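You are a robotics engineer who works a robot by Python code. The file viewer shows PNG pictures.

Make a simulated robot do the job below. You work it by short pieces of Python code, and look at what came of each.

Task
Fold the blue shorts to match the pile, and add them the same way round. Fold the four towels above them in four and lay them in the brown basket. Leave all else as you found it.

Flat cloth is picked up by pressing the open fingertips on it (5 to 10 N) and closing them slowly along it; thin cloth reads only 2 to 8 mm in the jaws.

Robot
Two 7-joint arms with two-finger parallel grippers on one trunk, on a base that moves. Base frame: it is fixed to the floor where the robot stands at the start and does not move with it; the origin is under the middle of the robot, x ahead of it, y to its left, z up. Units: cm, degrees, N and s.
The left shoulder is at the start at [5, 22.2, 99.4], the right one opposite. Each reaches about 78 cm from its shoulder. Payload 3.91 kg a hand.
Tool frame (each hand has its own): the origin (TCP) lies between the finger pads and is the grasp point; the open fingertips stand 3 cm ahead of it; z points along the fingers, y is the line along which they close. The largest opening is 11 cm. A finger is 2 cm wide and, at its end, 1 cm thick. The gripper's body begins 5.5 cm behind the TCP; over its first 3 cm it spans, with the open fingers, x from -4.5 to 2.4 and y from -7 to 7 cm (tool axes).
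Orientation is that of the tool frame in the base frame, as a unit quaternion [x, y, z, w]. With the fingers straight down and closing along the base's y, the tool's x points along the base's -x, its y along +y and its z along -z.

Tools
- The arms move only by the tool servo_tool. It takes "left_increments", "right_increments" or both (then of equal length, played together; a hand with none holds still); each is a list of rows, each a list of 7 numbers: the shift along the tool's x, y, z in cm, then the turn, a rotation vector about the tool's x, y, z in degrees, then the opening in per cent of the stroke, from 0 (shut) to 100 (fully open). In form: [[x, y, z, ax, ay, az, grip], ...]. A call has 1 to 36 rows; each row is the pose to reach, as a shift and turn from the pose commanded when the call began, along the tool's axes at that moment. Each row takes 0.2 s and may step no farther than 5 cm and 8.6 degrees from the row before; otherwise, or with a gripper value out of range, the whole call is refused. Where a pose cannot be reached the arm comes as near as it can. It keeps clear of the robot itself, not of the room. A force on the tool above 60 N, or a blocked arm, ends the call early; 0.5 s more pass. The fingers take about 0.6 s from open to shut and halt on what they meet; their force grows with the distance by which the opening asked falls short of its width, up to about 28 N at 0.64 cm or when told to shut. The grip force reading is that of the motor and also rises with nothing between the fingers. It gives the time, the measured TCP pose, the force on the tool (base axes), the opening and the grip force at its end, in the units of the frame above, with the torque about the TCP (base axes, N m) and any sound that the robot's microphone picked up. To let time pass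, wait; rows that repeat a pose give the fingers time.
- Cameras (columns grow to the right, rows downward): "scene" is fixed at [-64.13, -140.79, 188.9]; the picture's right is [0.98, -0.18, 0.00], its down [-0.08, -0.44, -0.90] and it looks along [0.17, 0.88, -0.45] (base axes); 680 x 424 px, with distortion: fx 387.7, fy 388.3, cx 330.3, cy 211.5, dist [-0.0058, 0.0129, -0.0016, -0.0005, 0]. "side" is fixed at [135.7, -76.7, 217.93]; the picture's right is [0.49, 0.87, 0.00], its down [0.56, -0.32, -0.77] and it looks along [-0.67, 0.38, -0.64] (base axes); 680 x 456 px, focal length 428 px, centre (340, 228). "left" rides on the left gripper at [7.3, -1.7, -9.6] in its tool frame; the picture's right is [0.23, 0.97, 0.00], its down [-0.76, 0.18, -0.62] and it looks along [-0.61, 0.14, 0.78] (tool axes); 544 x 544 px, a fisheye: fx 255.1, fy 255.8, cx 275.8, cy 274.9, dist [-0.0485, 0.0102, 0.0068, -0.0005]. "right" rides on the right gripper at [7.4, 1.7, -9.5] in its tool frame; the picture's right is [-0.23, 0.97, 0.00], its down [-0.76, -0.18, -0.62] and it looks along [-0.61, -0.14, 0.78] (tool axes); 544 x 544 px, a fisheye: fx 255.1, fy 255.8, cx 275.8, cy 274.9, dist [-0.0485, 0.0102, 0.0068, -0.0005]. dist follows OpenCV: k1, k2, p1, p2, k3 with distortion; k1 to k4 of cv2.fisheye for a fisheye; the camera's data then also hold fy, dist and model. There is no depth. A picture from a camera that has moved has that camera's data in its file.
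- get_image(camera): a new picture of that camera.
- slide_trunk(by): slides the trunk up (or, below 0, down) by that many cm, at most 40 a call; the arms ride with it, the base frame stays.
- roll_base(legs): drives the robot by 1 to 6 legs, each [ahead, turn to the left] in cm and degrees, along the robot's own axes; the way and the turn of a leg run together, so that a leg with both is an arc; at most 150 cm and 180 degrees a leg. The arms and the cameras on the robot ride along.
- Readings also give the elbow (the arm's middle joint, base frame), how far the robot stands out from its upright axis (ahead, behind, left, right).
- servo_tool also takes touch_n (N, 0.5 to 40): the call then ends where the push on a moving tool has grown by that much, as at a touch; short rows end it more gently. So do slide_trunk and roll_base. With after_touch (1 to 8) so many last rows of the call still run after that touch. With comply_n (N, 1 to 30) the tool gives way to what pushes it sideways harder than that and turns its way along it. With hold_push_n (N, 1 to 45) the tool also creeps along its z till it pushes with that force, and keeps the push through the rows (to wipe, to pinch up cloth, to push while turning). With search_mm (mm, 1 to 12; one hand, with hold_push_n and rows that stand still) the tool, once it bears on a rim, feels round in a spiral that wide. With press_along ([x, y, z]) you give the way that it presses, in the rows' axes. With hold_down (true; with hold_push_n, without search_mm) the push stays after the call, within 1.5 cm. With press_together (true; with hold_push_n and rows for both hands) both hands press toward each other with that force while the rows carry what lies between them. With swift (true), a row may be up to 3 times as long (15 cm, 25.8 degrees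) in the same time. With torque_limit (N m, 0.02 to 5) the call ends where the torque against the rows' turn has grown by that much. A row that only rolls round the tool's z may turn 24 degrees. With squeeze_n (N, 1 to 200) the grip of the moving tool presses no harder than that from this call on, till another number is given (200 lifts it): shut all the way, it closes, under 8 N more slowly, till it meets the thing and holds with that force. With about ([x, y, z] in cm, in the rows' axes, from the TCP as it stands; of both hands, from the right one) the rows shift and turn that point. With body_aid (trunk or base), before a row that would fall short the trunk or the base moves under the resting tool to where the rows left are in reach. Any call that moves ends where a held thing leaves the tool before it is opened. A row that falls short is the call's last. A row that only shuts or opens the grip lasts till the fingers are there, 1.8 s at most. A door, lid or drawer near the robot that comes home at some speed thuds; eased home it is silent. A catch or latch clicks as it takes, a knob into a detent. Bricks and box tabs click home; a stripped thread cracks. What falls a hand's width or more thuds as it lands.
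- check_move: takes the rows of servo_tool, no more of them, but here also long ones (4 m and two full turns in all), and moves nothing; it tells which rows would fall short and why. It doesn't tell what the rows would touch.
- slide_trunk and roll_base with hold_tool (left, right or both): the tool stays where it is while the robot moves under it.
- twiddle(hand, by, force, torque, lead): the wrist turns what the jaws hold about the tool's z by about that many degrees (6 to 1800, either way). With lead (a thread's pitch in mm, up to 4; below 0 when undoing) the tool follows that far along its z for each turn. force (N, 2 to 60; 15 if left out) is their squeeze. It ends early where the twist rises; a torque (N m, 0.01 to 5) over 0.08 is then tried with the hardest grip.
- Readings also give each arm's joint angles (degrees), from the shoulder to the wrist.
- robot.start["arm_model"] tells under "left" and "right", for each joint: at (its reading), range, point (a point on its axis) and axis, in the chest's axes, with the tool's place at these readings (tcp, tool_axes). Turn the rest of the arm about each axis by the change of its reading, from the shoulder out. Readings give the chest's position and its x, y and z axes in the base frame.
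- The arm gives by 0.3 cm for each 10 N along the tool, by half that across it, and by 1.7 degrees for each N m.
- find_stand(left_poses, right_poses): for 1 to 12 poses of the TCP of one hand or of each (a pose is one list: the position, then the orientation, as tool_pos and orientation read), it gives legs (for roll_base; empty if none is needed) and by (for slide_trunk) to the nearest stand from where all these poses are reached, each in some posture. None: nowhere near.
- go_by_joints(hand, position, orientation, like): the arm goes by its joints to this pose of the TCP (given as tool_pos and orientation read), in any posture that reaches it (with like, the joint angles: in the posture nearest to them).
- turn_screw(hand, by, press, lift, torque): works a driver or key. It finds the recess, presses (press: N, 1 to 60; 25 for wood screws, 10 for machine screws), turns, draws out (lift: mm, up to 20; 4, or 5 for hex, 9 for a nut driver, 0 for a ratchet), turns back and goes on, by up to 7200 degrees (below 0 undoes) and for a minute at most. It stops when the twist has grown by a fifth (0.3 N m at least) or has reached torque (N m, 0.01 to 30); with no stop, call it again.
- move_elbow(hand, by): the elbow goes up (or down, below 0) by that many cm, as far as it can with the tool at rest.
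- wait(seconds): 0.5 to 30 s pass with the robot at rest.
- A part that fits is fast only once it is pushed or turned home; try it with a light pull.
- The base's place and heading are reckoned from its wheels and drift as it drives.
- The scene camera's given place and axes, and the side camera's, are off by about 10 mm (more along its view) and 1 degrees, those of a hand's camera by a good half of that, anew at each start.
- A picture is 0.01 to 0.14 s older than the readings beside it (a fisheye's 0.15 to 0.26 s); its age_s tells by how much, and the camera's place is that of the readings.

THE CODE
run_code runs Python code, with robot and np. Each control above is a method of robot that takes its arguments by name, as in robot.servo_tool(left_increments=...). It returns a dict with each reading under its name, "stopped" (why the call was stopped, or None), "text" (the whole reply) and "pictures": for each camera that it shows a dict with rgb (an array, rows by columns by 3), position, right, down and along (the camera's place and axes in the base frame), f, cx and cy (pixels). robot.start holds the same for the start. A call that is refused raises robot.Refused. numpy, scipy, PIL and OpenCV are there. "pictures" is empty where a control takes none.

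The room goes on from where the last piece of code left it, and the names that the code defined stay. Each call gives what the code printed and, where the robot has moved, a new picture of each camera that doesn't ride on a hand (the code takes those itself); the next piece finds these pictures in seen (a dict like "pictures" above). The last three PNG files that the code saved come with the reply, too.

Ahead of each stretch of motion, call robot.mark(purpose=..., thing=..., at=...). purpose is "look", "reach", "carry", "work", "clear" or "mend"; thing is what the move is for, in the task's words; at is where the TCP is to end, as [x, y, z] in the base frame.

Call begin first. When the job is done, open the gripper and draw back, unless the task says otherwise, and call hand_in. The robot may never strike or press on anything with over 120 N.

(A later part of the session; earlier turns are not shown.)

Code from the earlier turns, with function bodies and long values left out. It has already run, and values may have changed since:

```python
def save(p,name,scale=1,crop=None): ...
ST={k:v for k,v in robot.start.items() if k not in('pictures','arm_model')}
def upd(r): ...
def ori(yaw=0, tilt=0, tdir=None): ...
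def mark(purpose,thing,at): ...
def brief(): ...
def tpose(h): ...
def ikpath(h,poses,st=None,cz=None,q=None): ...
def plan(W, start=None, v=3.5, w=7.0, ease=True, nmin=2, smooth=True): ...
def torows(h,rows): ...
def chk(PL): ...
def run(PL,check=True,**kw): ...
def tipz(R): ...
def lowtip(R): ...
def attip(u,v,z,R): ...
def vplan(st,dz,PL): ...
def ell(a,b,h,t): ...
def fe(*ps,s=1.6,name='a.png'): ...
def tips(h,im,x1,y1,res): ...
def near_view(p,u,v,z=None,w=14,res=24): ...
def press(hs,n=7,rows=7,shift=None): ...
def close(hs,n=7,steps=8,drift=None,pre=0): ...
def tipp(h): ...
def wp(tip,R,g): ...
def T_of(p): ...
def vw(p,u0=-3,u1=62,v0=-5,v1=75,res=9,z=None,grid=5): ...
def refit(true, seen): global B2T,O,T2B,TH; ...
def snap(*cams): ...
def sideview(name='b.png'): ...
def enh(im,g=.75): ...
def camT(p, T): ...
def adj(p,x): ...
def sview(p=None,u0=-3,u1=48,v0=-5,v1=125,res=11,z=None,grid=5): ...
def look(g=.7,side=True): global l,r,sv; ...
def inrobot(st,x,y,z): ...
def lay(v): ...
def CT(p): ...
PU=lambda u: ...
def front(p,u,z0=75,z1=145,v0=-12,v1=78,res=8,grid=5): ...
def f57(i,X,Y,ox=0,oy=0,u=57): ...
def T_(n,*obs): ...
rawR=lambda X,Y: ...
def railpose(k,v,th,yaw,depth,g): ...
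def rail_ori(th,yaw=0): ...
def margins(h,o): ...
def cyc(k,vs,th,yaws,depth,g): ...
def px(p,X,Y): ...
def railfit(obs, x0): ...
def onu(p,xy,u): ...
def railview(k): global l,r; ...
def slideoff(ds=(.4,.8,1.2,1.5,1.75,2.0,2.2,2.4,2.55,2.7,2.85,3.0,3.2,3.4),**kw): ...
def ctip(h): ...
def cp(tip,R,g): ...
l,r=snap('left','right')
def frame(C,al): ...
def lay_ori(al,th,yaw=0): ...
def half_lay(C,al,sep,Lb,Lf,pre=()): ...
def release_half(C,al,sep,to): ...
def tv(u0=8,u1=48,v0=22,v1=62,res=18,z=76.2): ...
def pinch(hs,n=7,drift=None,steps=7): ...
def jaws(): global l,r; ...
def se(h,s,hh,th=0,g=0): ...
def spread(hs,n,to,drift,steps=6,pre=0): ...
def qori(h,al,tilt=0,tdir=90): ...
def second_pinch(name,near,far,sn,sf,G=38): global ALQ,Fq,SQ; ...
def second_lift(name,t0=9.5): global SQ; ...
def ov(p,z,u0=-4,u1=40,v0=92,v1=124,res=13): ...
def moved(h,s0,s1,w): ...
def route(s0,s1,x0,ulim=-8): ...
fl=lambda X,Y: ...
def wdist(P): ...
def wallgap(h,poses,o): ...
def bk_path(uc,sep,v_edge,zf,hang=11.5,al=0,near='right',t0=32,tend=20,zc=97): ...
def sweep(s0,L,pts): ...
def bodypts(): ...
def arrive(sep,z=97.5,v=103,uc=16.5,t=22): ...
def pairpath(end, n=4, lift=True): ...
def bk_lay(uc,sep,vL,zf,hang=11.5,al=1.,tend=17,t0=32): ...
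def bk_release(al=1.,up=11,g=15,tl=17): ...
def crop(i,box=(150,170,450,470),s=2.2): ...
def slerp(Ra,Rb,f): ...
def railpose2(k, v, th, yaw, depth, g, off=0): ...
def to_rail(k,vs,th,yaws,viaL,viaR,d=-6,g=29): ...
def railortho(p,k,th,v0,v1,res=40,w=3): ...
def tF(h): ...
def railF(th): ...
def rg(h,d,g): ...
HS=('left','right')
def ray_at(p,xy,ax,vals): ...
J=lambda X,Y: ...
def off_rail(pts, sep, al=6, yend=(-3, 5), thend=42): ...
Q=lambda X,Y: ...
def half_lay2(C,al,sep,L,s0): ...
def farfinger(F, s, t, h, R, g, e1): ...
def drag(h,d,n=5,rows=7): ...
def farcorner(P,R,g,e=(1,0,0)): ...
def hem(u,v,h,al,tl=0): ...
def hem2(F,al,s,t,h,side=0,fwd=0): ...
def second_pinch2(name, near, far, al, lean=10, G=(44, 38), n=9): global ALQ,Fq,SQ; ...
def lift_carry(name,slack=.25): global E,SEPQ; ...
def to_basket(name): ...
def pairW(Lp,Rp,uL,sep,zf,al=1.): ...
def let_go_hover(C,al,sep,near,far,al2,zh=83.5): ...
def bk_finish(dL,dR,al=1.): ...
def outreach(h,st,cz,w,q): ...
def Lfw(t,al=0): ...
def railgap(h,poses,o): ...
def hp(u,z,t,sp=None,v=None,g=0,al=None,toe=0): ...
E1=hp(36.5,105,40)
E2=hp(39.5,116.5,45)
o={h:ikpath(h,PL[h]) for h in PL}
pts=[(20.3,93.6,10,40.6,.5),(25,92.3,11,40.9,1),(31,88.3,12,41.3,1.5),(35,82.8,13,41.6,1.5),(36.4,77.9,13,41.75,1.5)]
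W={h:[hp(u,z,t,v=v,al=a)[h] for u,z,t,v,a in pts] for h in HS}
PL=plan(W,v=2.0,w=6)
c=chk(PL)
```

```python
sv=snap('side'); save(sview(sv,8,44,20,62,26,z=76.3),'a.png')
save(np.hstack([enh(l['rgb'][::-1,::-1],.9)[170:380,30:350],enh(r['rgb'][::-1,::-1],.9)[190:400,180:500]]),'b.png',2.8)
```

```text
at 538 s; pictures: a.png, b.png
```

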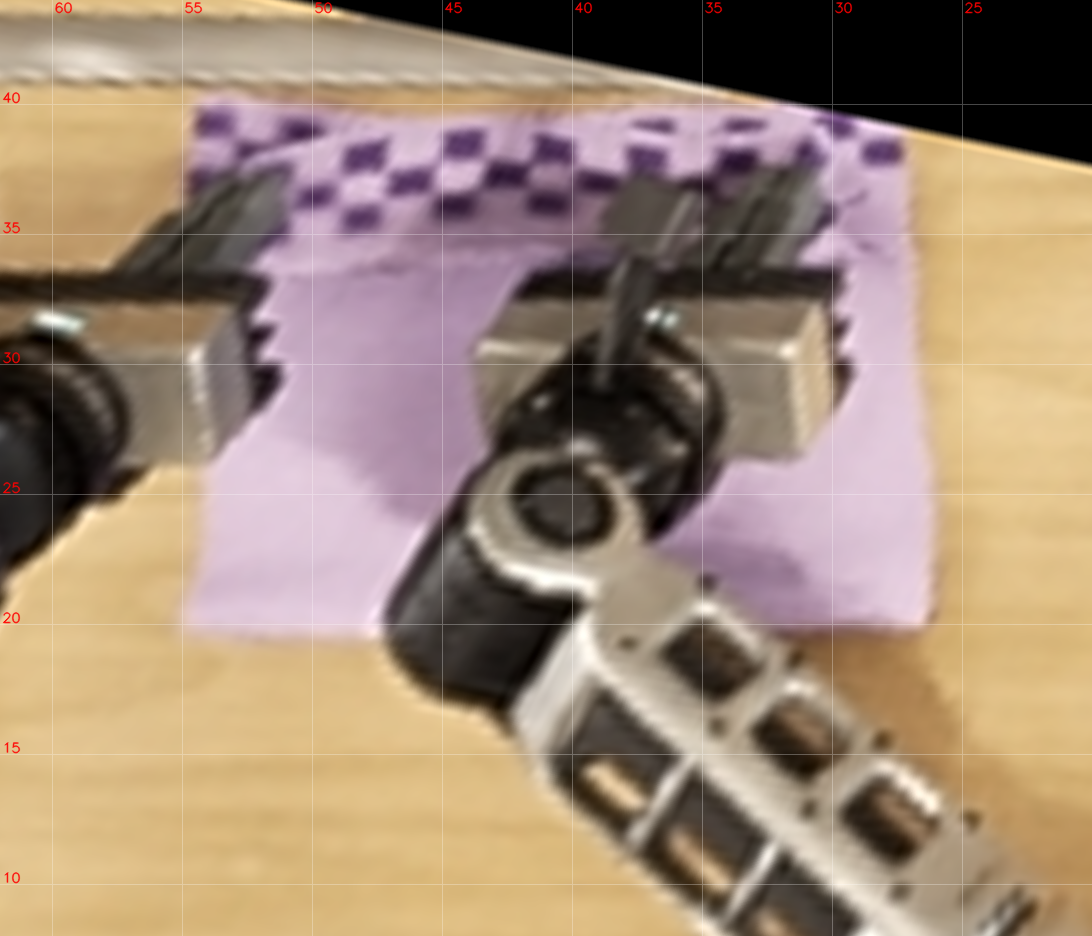

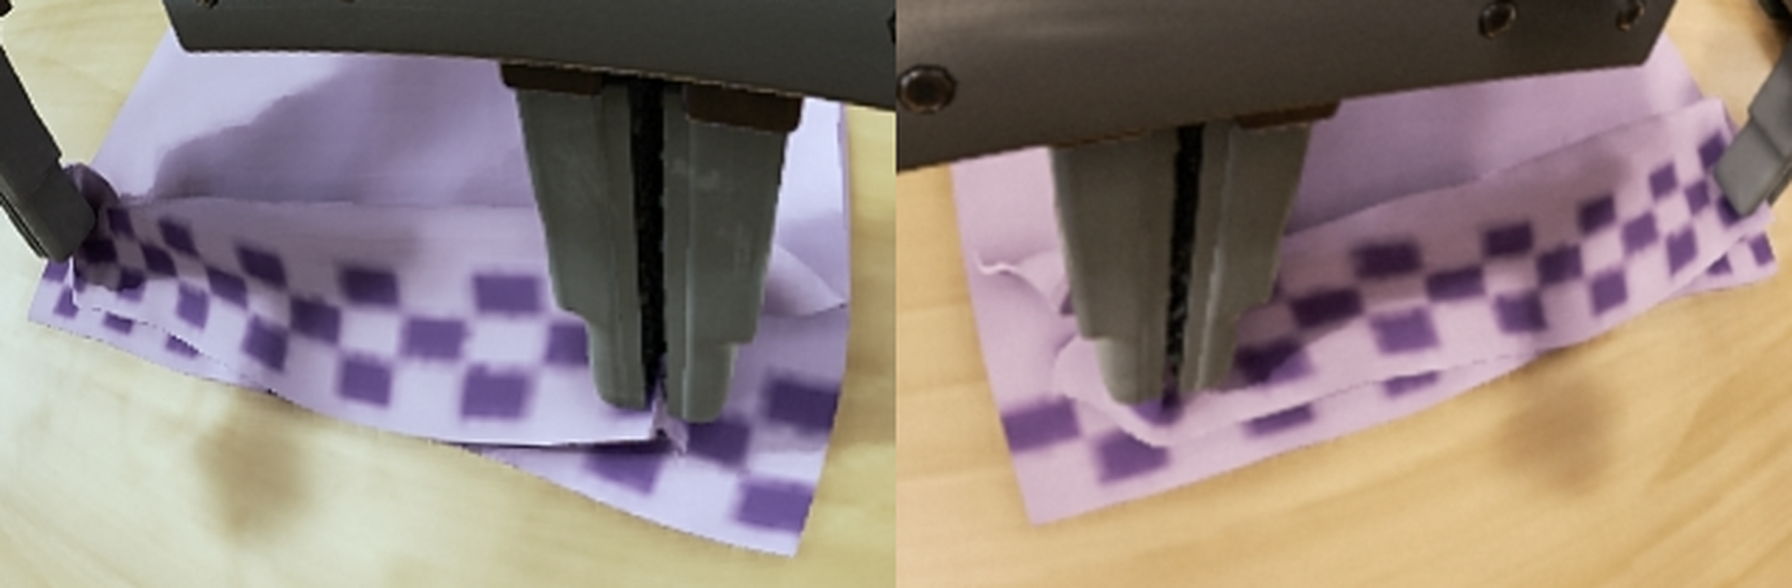

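```python
pts=[(35.5,83,13,41.6,1.5),(31.5,90,12,41.3,1.5),(25,95.3,10,40.9,1),(19,96,5,40.6,1),(16.3,93.8,0,40.5,1),(16.3,91.5,0,40.5,1),(22,92,5,40.8,1),(29,89.8,10,41.2,1.5),(33.8,84.2,13,41.55,1.5),(36.0,78.1,13,41.75,1.5)]
W={h:[hp(u,z,t,v=v,al=a)[h] for u,z,t,v,a in pts] for h in HS}
PL=plan(W,v=2.2,w=6); c=chk(PL); o={h:ikpath(h,PL[h]) for h in PL}; print(len(PL['left']),c[:300],[margins(h,o[h]) for h in PL])
if c=='ok':
    mark('mend','purple towel',PL['left'][-1][0]); run(PL); brief(); look(side=False)
    sv=snap('side'); a=sview(sv,12,44,22,60,23,z=76.3)
    save(np.hstack([vw(l,12,44,22,60,23,z=76.1),a]),'b.png')
```

```text
29 ok ['err 0.0 minmargin 10 (j4 @15) form 103.1', 'err 0.0 minmargin 15 (j6 @13) form 27.4']
["left joints allow a turn about the tool's z of: [70.0, -280.0]", "right joints allow a turn about the tool's z of: [120.0, -230.0]", 'stops so far: 5']
L tcp [35.01 51.88 81.01] F [-0.2, 0.2, 0.7] open 0.23 gf 28.2 elbow [ 21.25  77.16 109.29] q [92.7, 37.0, -111.3, 101.5, 74.5, -67.9, -99.6]
R tcp [35.6  31.47 81.  ] F [-0.9, 2.2, -0.7] open 0.18 gf 18.1 elbow [ 13.36   9.03 103.4 ] q [79.5, 18.6, -92.7, 82.5, -110.1, 75.1, 56.1]
t 544.0 stand [-14.42  43.9   -9.33] chest z 108.8 stopped None
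at 544 s; pictures: scene, side, a.png, b.png
```

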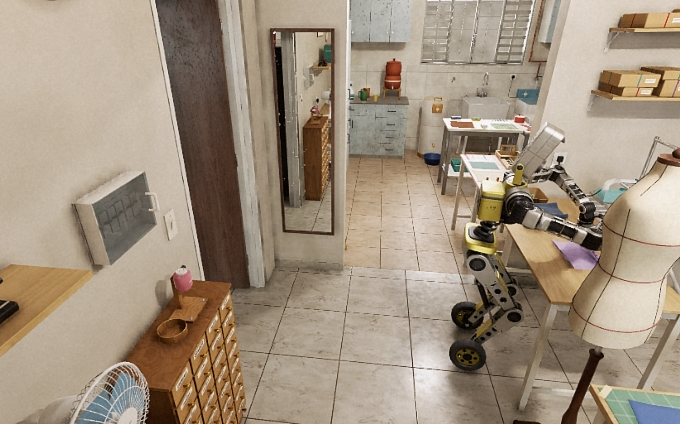

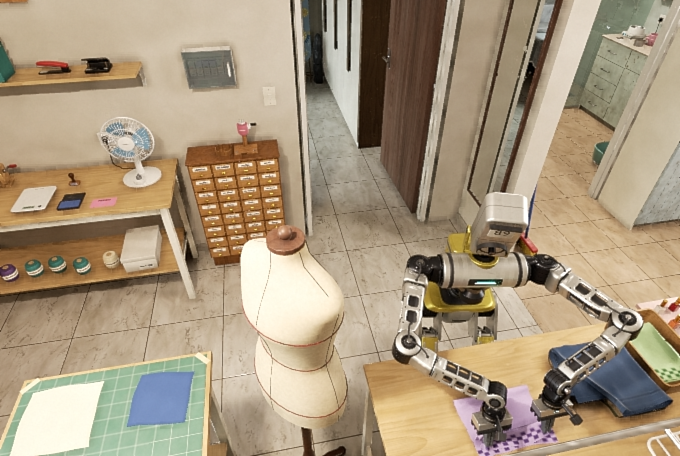

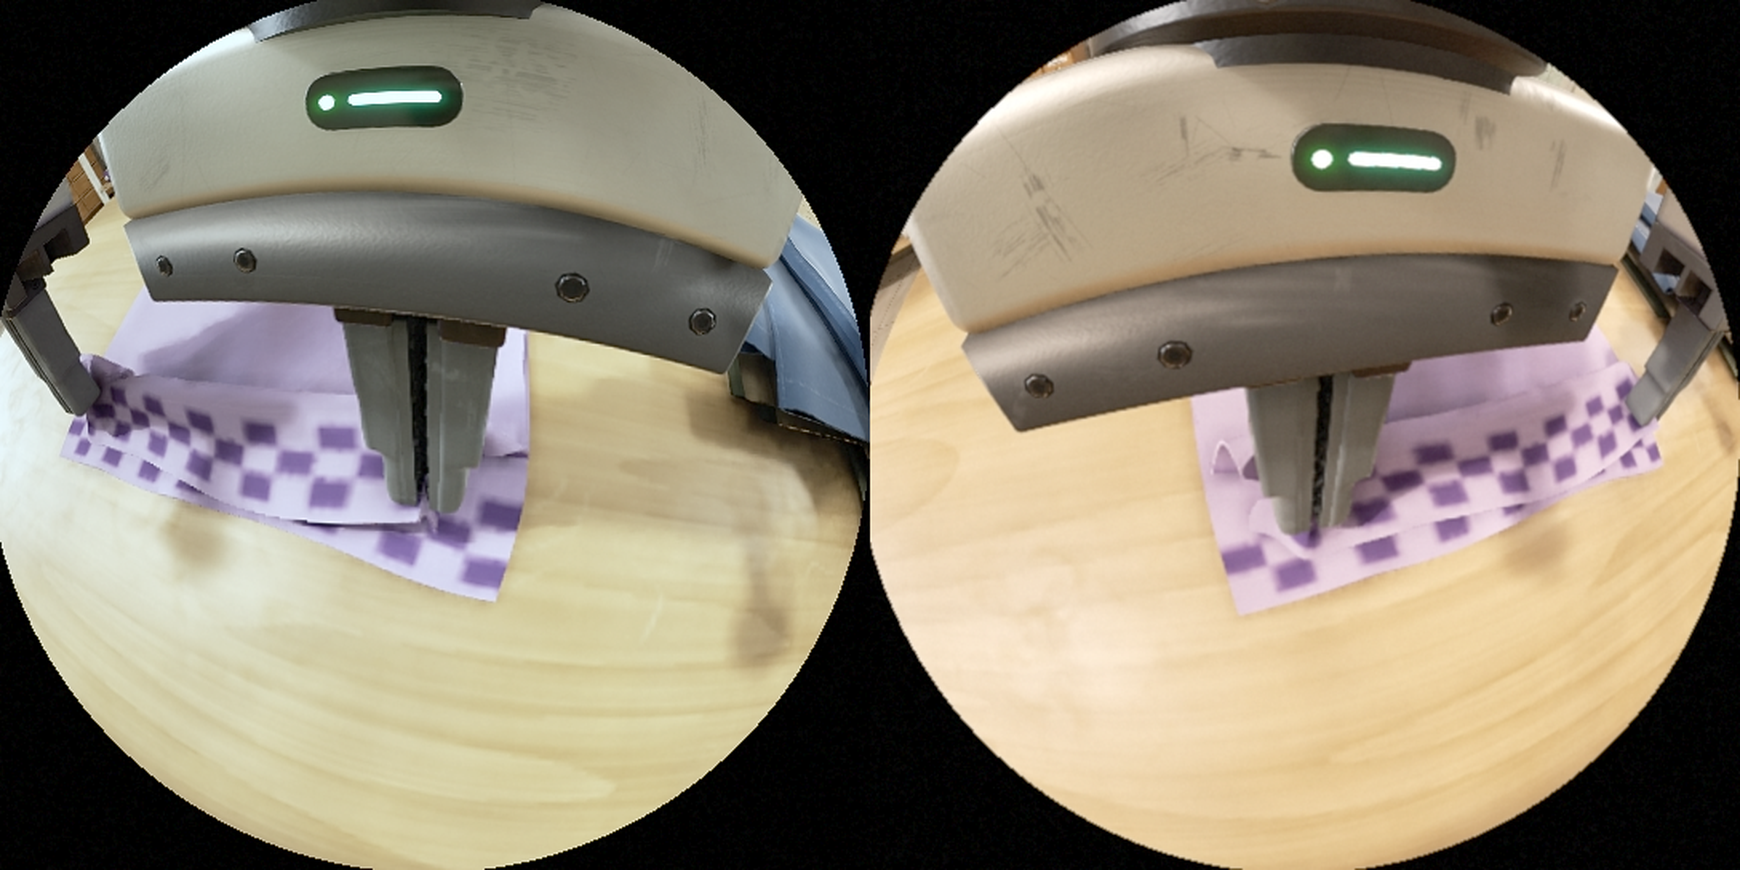

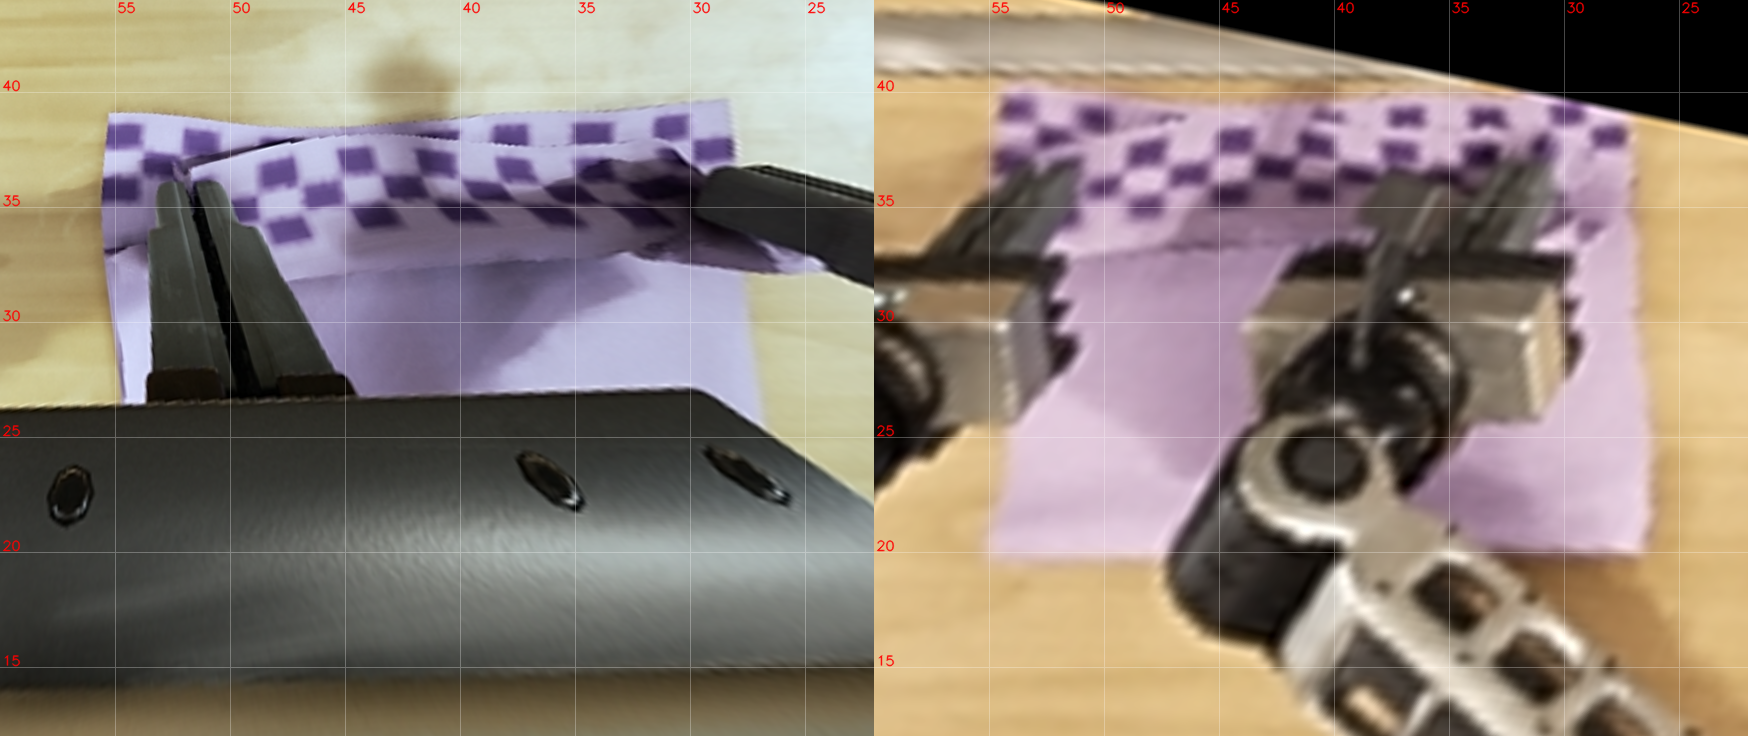

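```python
pts=[(34.5,84,13,41.6,1.5),(30,91,12,41.2,1.5),(24,95.6,9,40.9,1),(18.7,95.8,4,40.6,1),(16.5,93.6,0,40.5,1),(18.3,92,2,40.6,1),(24,90,7,40.9,1.2),(30,84.6,11,41.3,1.5),(36.3,78.2,13,41.75,1.5)]
W={h:[hp(u,z,t,v=v,al=a)[h] for u,z,t,v,a in pts] for h in HS}
PL=plan(W,v=2.2,w=6); c=chk(PL); o={h:ikpath(h,PL[h]) for h in PL}; print(len(PL['left']),c[:300],[margins(h,o[h]) for h in PL])
print([round(float(sum((w[0]+w[1].apply([0,0,3]))[[0,2]])),1) for w in PL['right']])
if c=='ok':
    mark('mend','purple towel',PL['left'][-1][0]); run(PL); brief(); look(side=False)
    sv=snap('side'); a=sview(sv,12,44,22,60,23,z=76.3)
    save(np.hstack([vw(l,12,44,22,60,23,z=76.1),a]),'b.png')
```

```text
27 ok ['err 0.0 minmargin 12 (j4 @14) form 102.9', 'err 0.0 minmargin 16 (j6 @13) form 27.6']
[115.4, 117.0, 118.4, 119.5, 120.4, 120.9, 121.2, 121.4, 121.4, 120.9, 119.4, 117.3, 115.1, 112.0, 110.0, 110.8, 112.2, 113.7, 114.6, 114.9, 114.9, 114.9, 114.9, 114.9, 114.9, 114.8, 114.8]
["left joints allow a turn about the tool's z of: [70.0, -280.0]", "right joints allow a turn about the tool's z of: [120.0, -230.0]", 'stops so far: 5']
L tcp [35.41 51.97 81.17] F [-1.1, -1.9, -0.3] open 0.23 gf 28.0 elbow [ 21.25  77.16 109.6 ] q [93.4, 37.0, -111.8, 100.7, 75.6, -67.0, -101.0]
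R tcp [35.89 31.58 81.08] F [-0.1, 1.6, -0.8] open 0.18 gf 17.3 elbow [ 13.56   9.4  103.8 ] q [80.2, 17.8, -93.5, 81.4, -109.5, 74.9, 55.5]
t 550.0 stand [-14.42  43.9   -9.33] chest z 108.82 stopped None
at 550 s; pictures: scene, side, a.png, b.png
```

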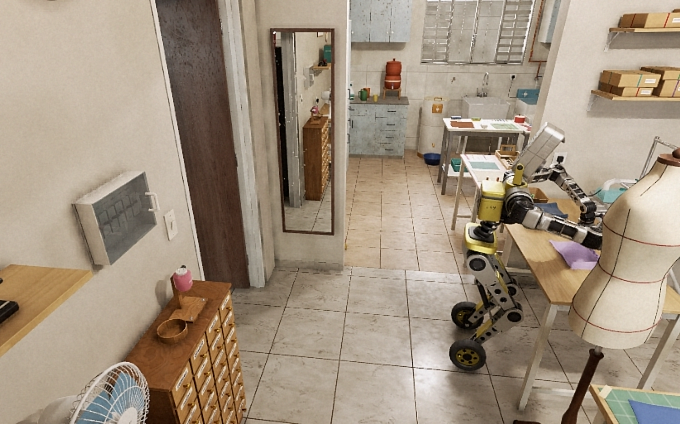

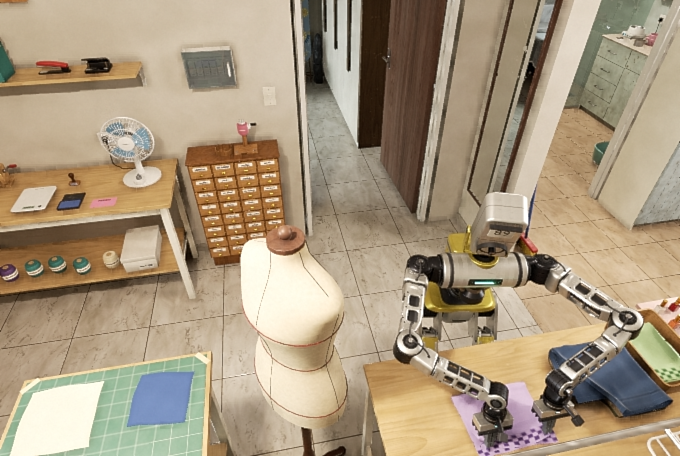

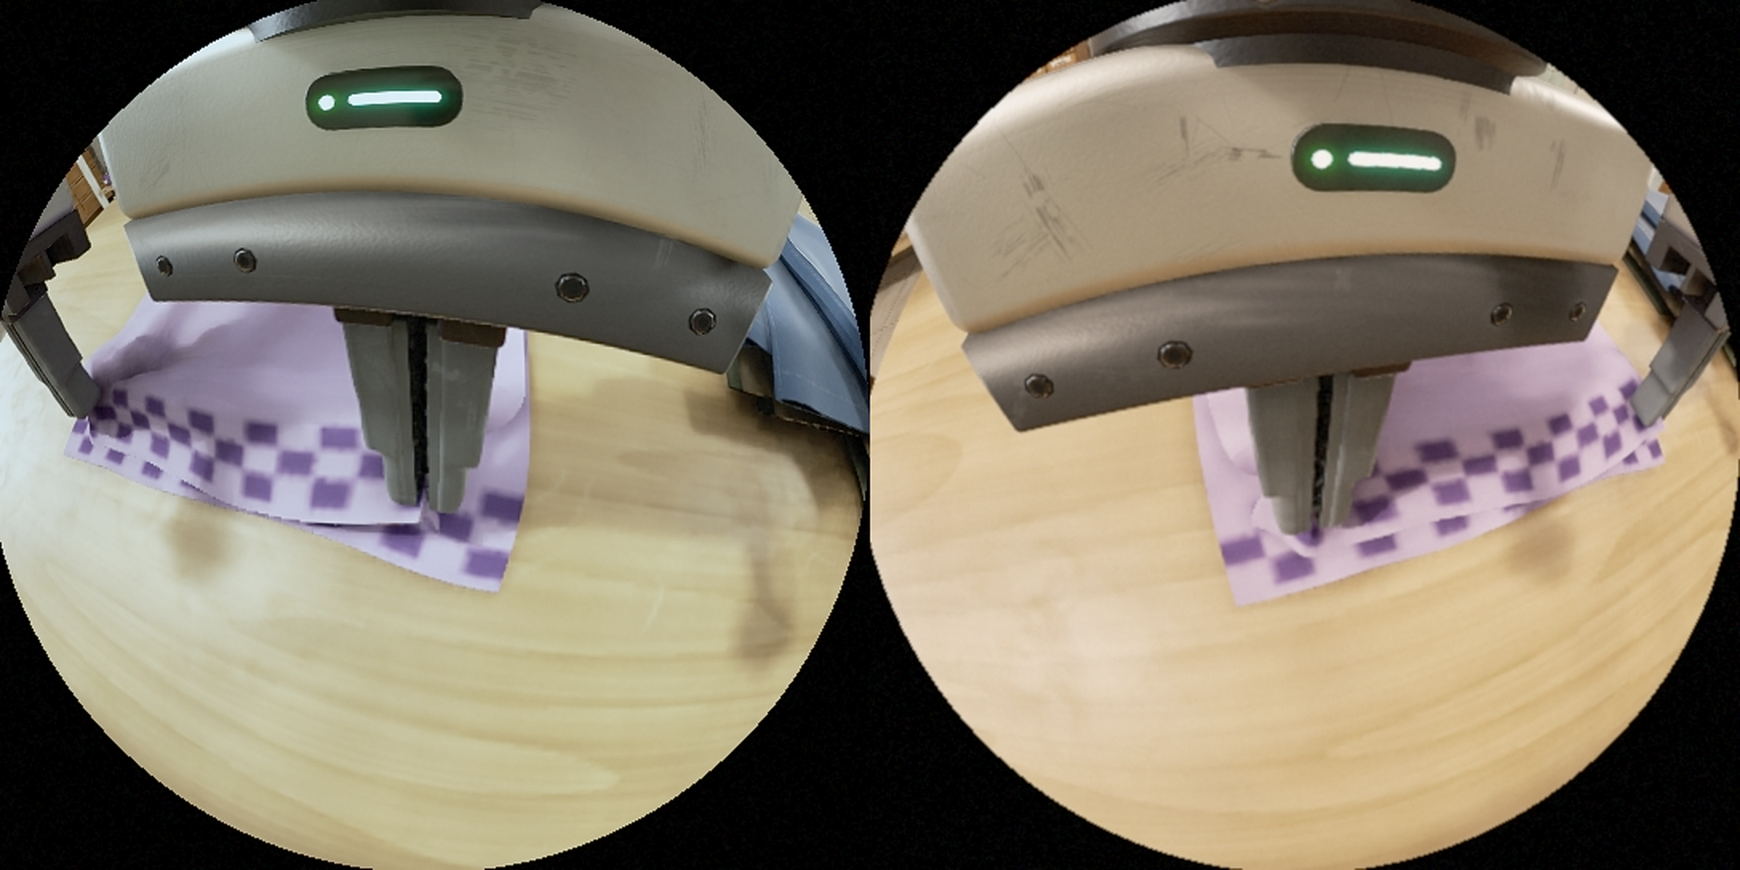

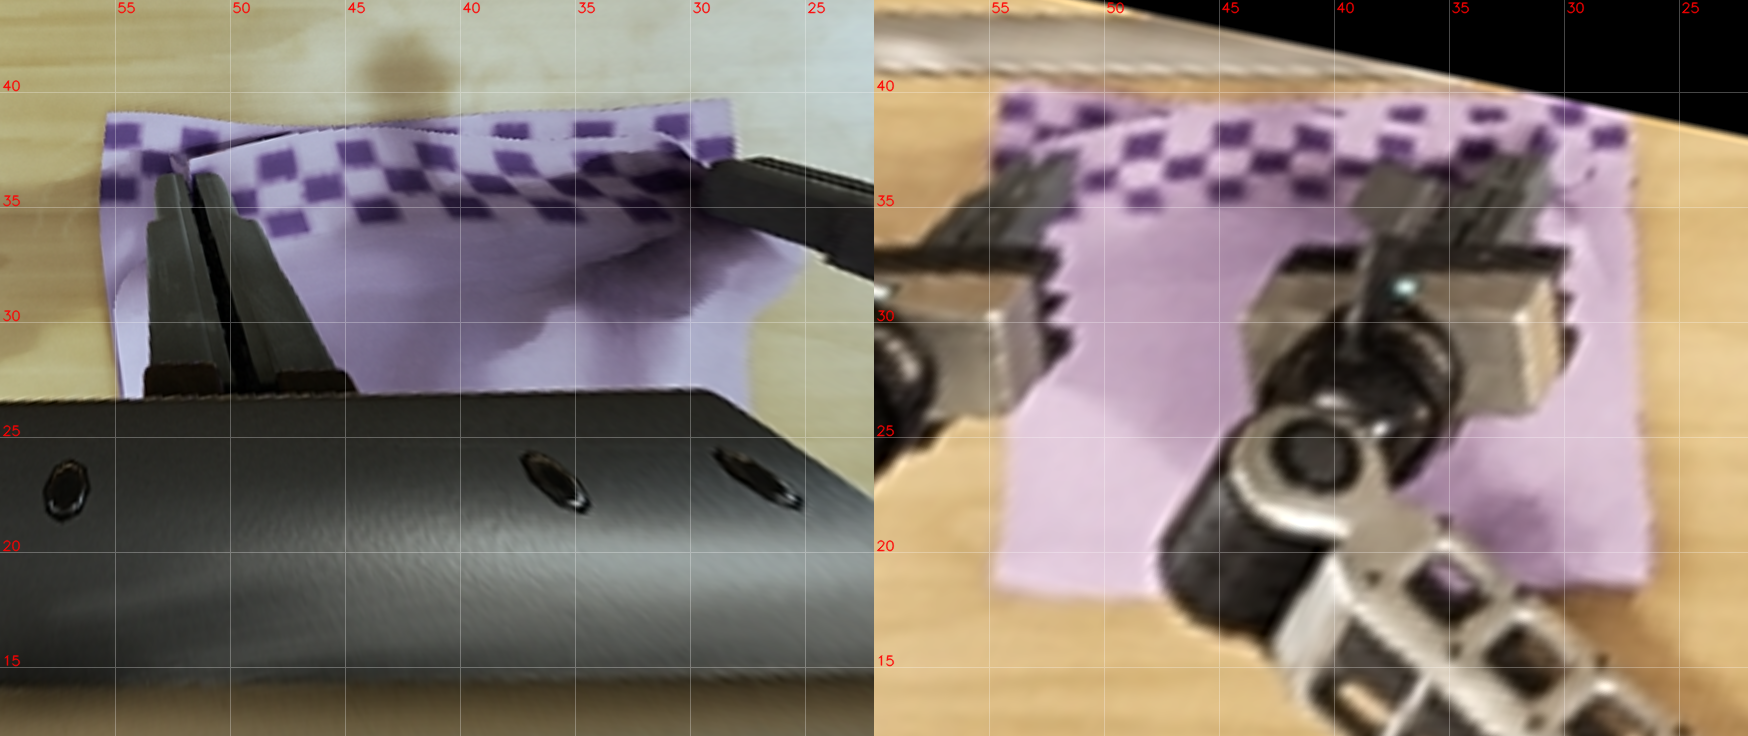

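```python
A_={h:[hp(36.3,77.3,11,v=41.75,al=1.5,sp=20.8)[h],hp(36.3,77.2,11,v=41.75,al=1.5,sp=21.8,g=13)[h],hp(36.3,77.3,11,v=41.75,al=1.5,sp=23.2,g=26)[h]] for h in HS}
Pa=plan(A_,v=.5,ease=False,nmin=6)
up=hp(36,81.5,10,v=41.75,al=1.5,sp=23.4,g=30)
B_={'left':[up['left'],cp((37.5,52,85),qori('left',2,4,0),36),cp((38,49,85),qori('left',2,3,180),40),cp((37.7,45,84.5),qori('left',2,7,180),44),cp((37.3,41.8,83.5),qori('left',2,10,180),44)],
    'right':[up['right'],cp((31,29,86),ori(-140,8,0),32),cp((24.5,31,86.5),ori(-90,5,0),34),cp((20,36,85.5),ori(-40,2,0),36),cp((19.3,41,83.5),qori('right',2),38)]}
Pb=plan(B_,start={h:Pa[h][-1] for h in Pa},v=3.5,w=7.8)
PL={h:Pa[h]+Pb[h] for h in HS}; c=chk({h:PL[h][:36] for h in HS}); o={h:ikpath(h,PL[h]) for h in PL}; print(len(PL['left']),c[:300],[margins(h,o[h]) for h in PL])
if c=='ok':
    mark('reach','purple towel',PL['left'][-1][0]); run(PL); brief()
    look(side=False); save(np.hstack([vw(l,10,46,22,60,23,z=76.2),vw(r,10,46,22,60,23,z=76.2)]),'b.png')
```

```text
38 ok ['err 0.0 minmargin 29 (j6 @37) form 90.9', 'err 0.0 minmargin 28 (j6 @26) form 29.2']
["left joints allow a turn about the tool's z of: [50.0, -310.0]", "right joints allow a turn about the tool's z of: [260.0, -80.0]", 'stops so far: 5']
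["left joints allow a turn about the tool's z of: [50.0, -310.0]", "right joints allow a turn about the tool's z of: [270.0, -70.0]", 'stops so far: 5']
L tcp [37.79 41.84 86.44] F [1.6, 3.0, 0.2] open 4.76 gf 0.0 elbow [ 23.88  64.9  109.2 ] q [91.2, 13.0, -100.6, 61.2, 104.4, -86.4, -121.6]
R tcp [19.36 40.97 86.43] F [0.2, 1.0, -1.3] open 4.24 gf 0.1 elbow [ 15.15  12.49 107.6 ] q [87.6, 11.3, -94.4, 106.1, -93.5, 86.0, -96.3]
t 558.5 stand [-14.42  43.9   -9.33] chest z 108.95 stopped None
at 559 s; pictures: scene, side, a.png, b.png
```

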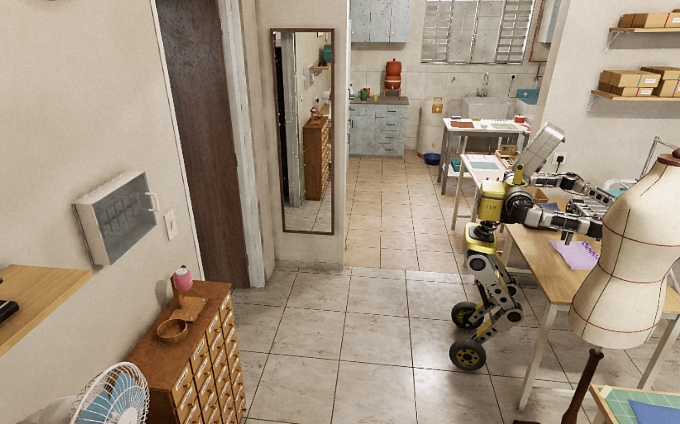

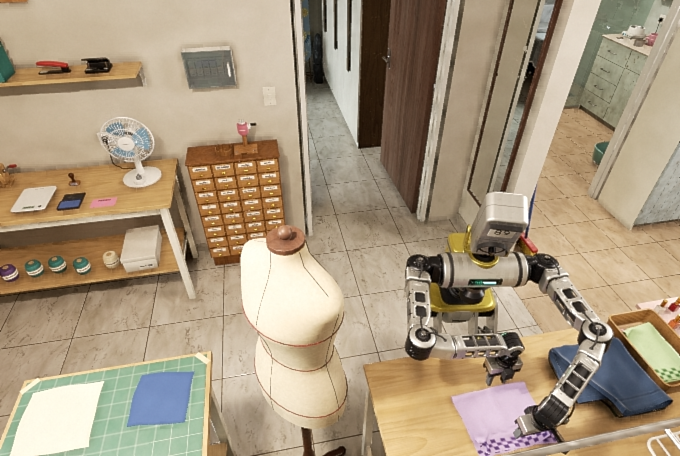

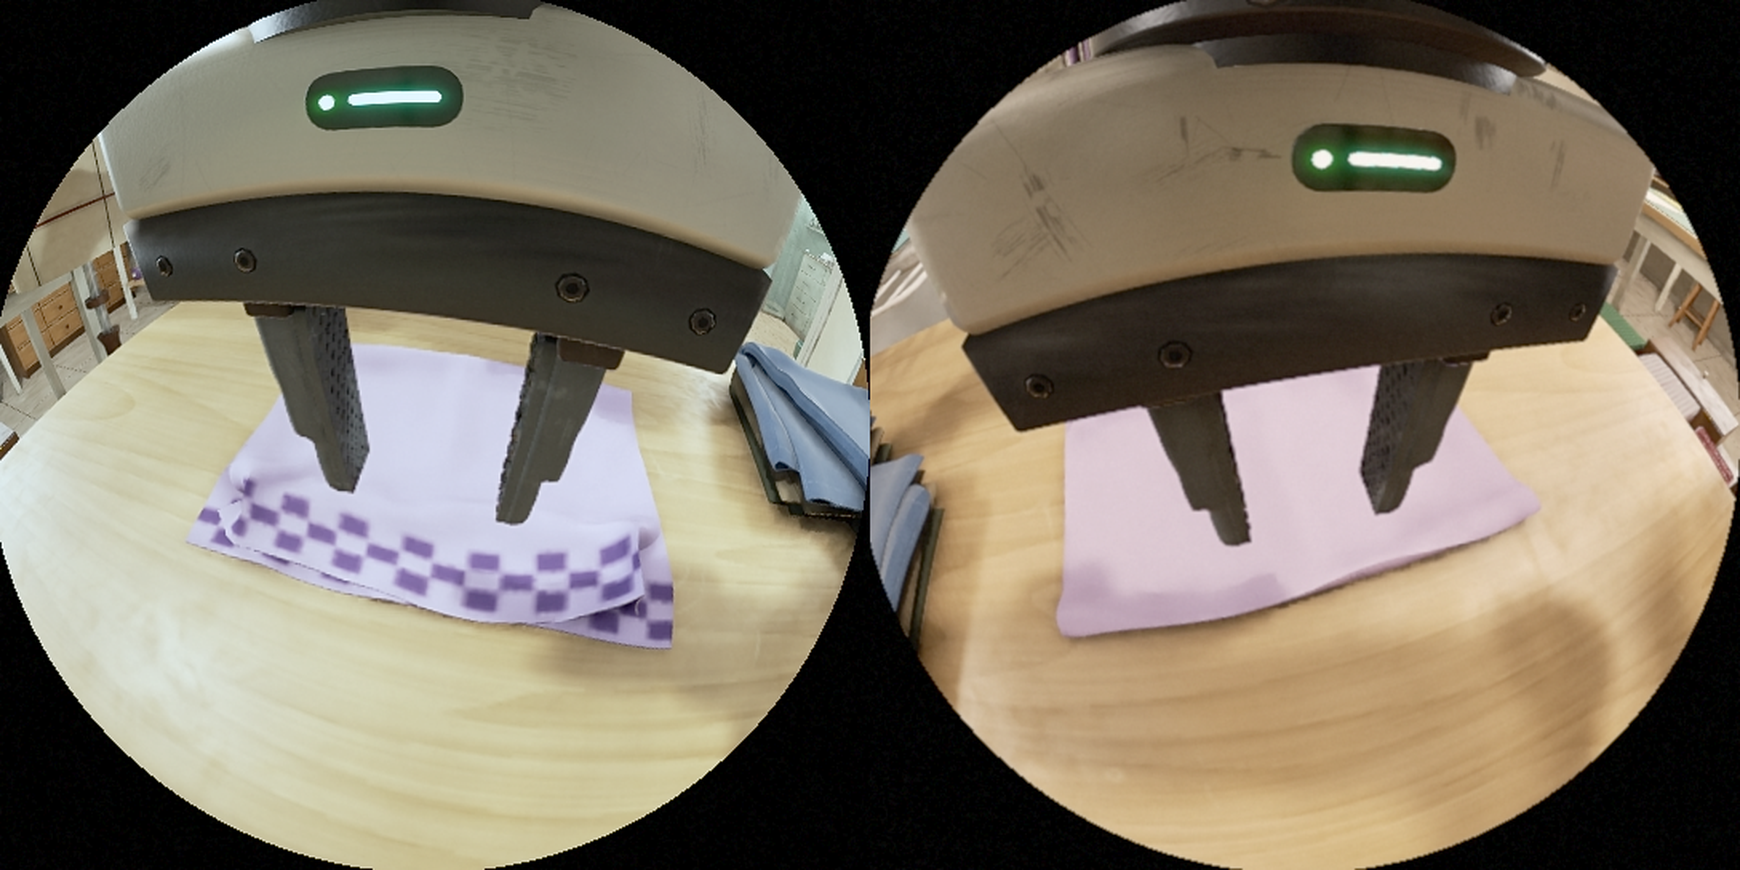

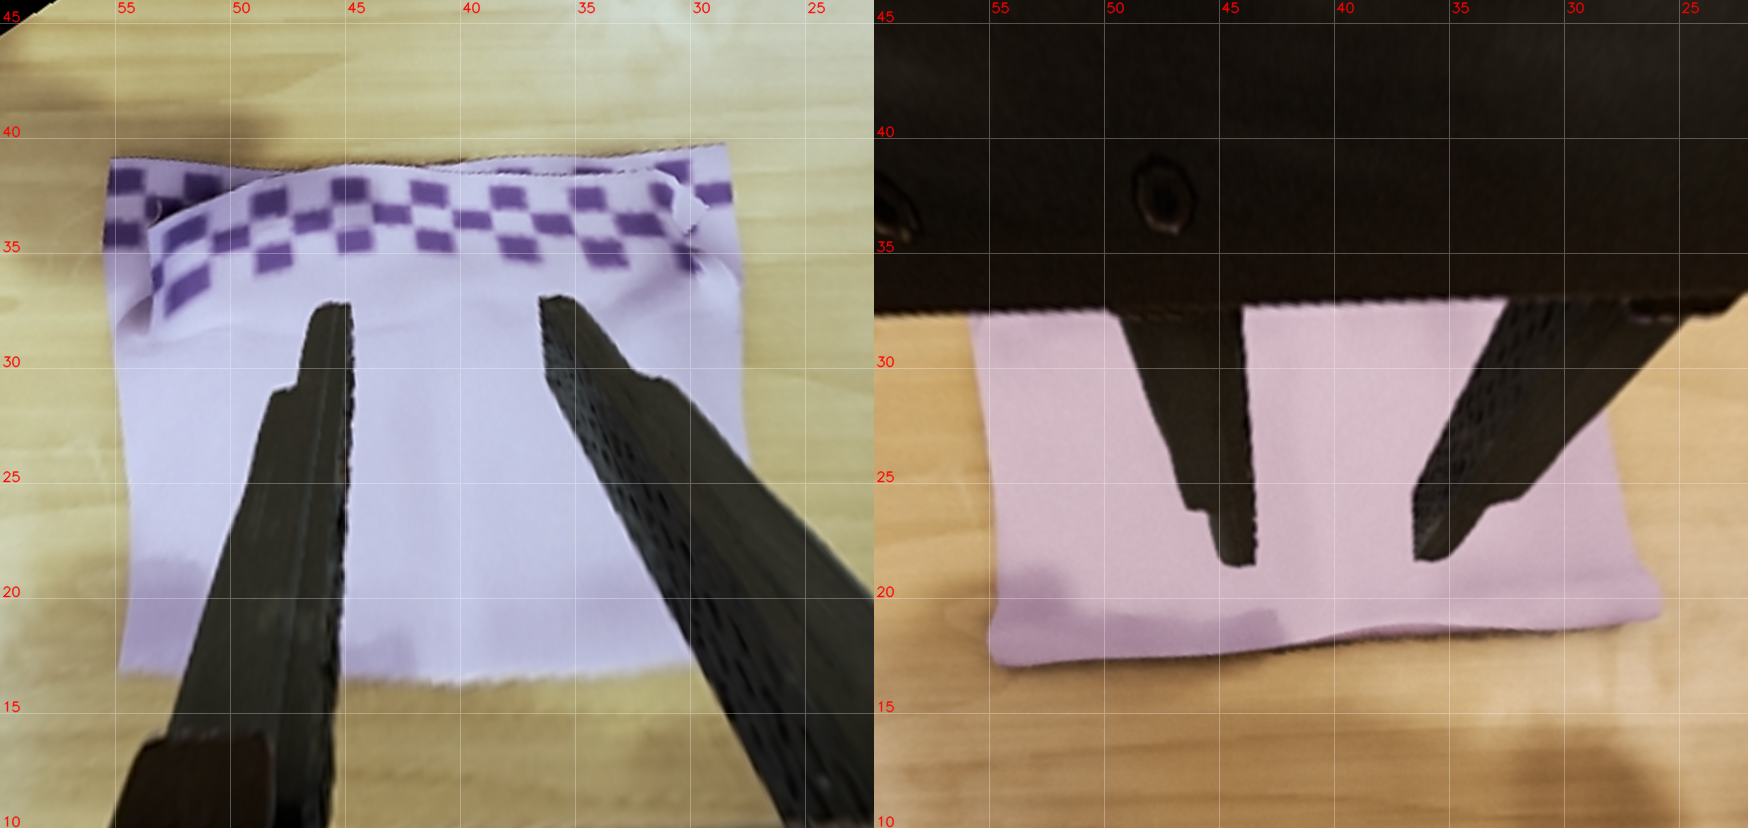

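```python
second_pinch2('purple towel',(20.2,40.7),(38.55,41.9),3.7)
brief(); jaws(); save(enh(l['rgb'][::-1,::-1],.9)[270:370,200:330],'b.png',9)
```

```text
["left joints allow a turn about the tool's z of: [50.0, -300.0]", "right joints allow a turn about the tool's z of: [290.0, -70.0]", 'stops so far: 5']
["left joints allow a turn about the tool's z of: [40.0, -310.0]", "right joints allow a turn about the tool's z of: [290.0, -70.0]", 'stops so far: 5']
press [9.5, 10.0] [76.37 76.2 ]
["left joints allow a turn about the tool's z of: [40.0, -300.0]", "right joints allow a turn about the tool's z of: [290.0, -70.0]", 'stops so far: 5']
held [1.01, 0.6] [24.8, 4.6] [array([37.61, 41.81, 76.36]), array([19.98, 40.73, 76.19])]
L tcp [38.13 41.82 79.32] F [1.4, 2.9, 8.9] open 1.01 gf 24.8 elbow [ 23.64  63.26 105.4 ] q [84.2, 9.8, -103.8, 54.3, 102.4, -80.4, -124.1]
R tcp [19.96 40.72 79.19] F [1.4, -1.6, 9.2] open 0.6 gf 4.6 elbow [ 14.84  12.81 103.8 ] q [80.7, 10.7, -101.0, 101.8, -101.9, 79.4, -100.2]
t 569.3 stand [-14.42  43.9   -9.33] chest z 108.92 stopped None
at 569 s; pictures: scene, side, a.png, b.png
```

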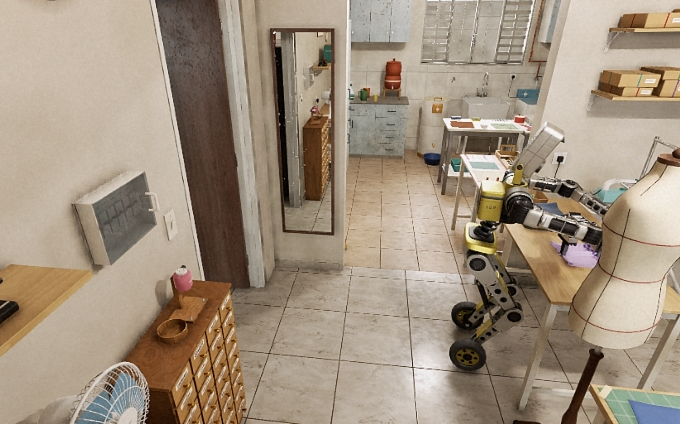

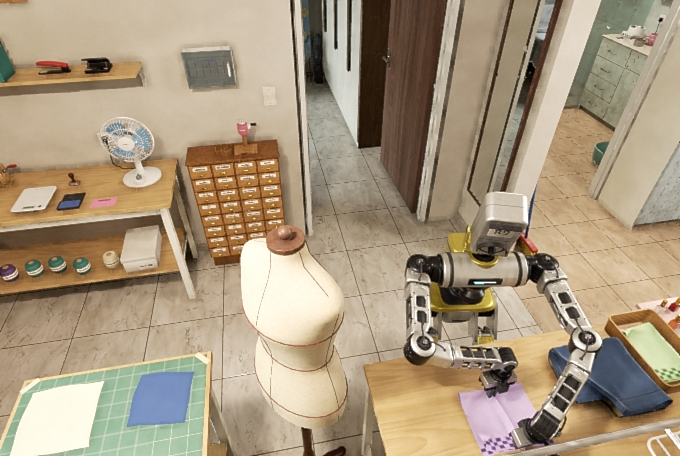

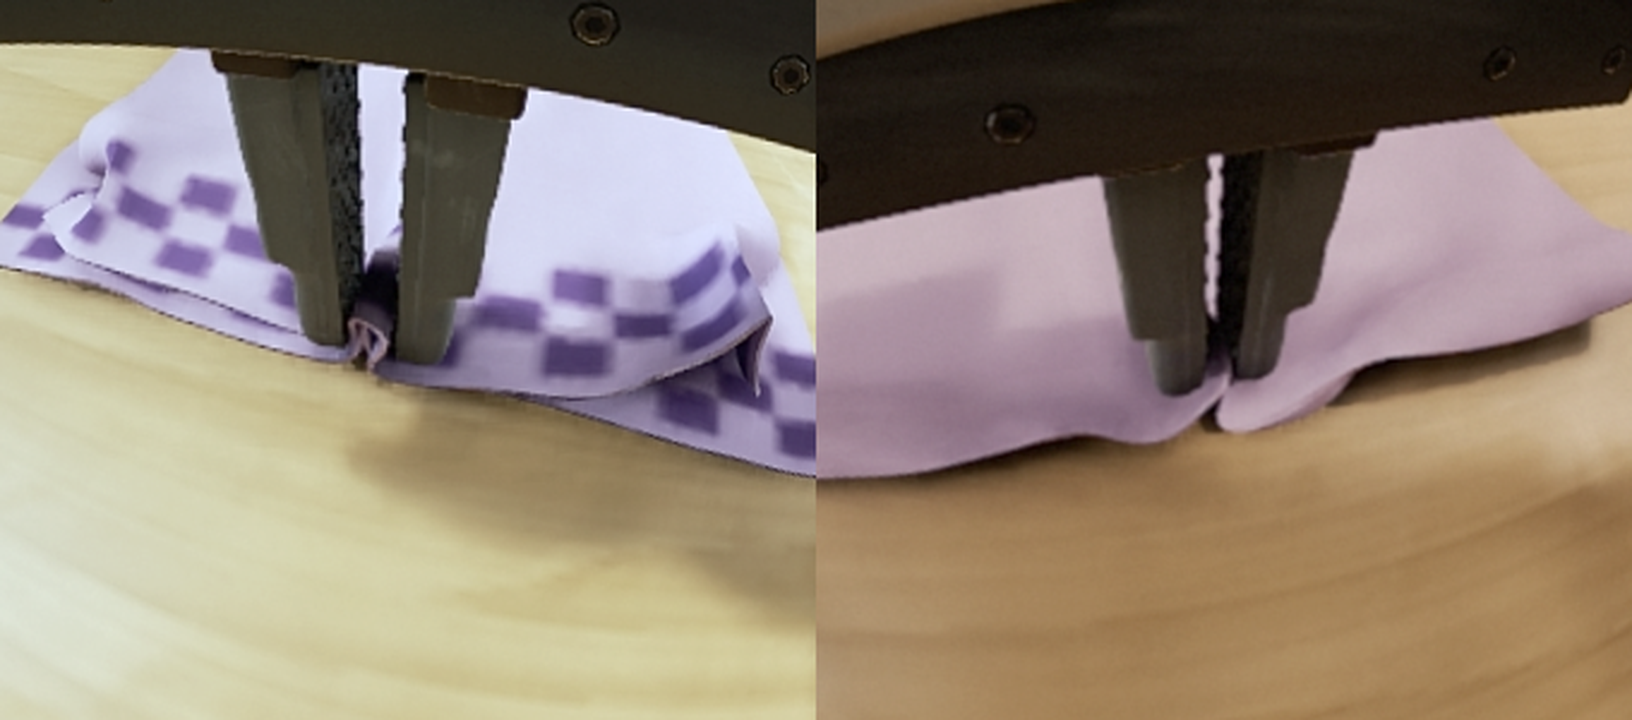

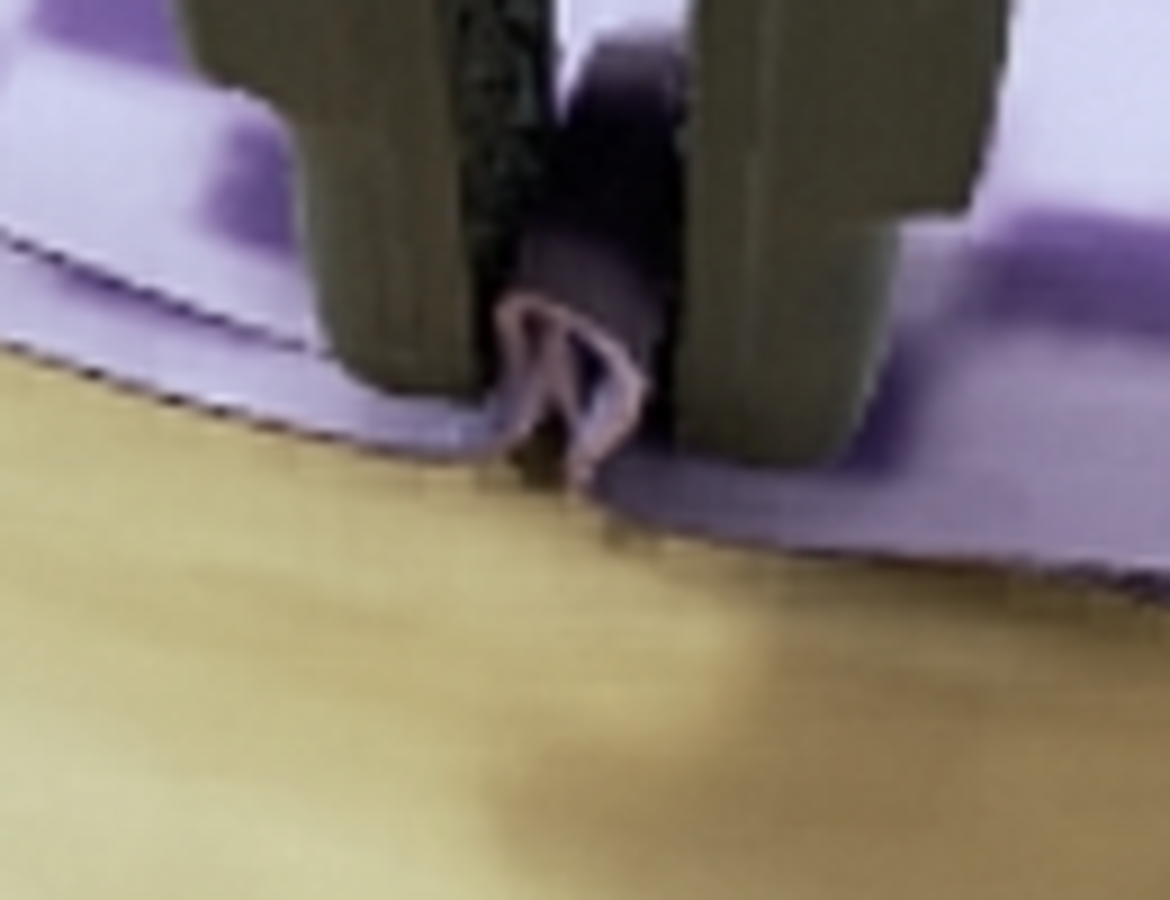

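```python
def regather(dv,n=9):
    p,R=tpose('left'); y=R.apply([0,1,0]); y=y*np.sign(y[1]); y[2]=0; g0=ST['left_opening']/11*100; g1=g0+abs(dv)/11*100
    p=p.copy(); q=p+y*dv/2
    mark('mend','purple towel',q)
    run({'left':[(p+[0,0,.3],R,0),(p+y*dv/4+[0,0,.5],R,(g0+g1)/2),(q+[0,0,.5],R,g1),(q+[0,0,.45],R,g1),(q+[0,0,.1],R,g1)]},check=False)
    press(['left'],n=n,rows=4); print(ST['left_wrist_force'],ST['left_opening']); close(['left'],n=n,steps=5,pre=0 if ST['left_wrist_force'][2]>4.5 else 3)
    print('held',ST['left_opening'],ST['left_grasp_force'])
regather(1.5)
jaws(); save(enh(l['rgb'][::-1,::-1],.9)[270:370,200:330],'b.png',9)
```

```text
["left joints allow a turn about the tool's z of: [40.0, -300.0]", 'stops so far: 5']
["left joints allow a turn about the tool's z of: [40.0, -300.0]", 'stops so far: 5']
[0.1, 1.3, 8.8] 2.47
["left joints allow a turn about the tool's z of: [40.0, -300.0]", 'stops so far: 5']
held 1.01 26.0
at 574 s; pictures: scene, side, a.png, b.png
```

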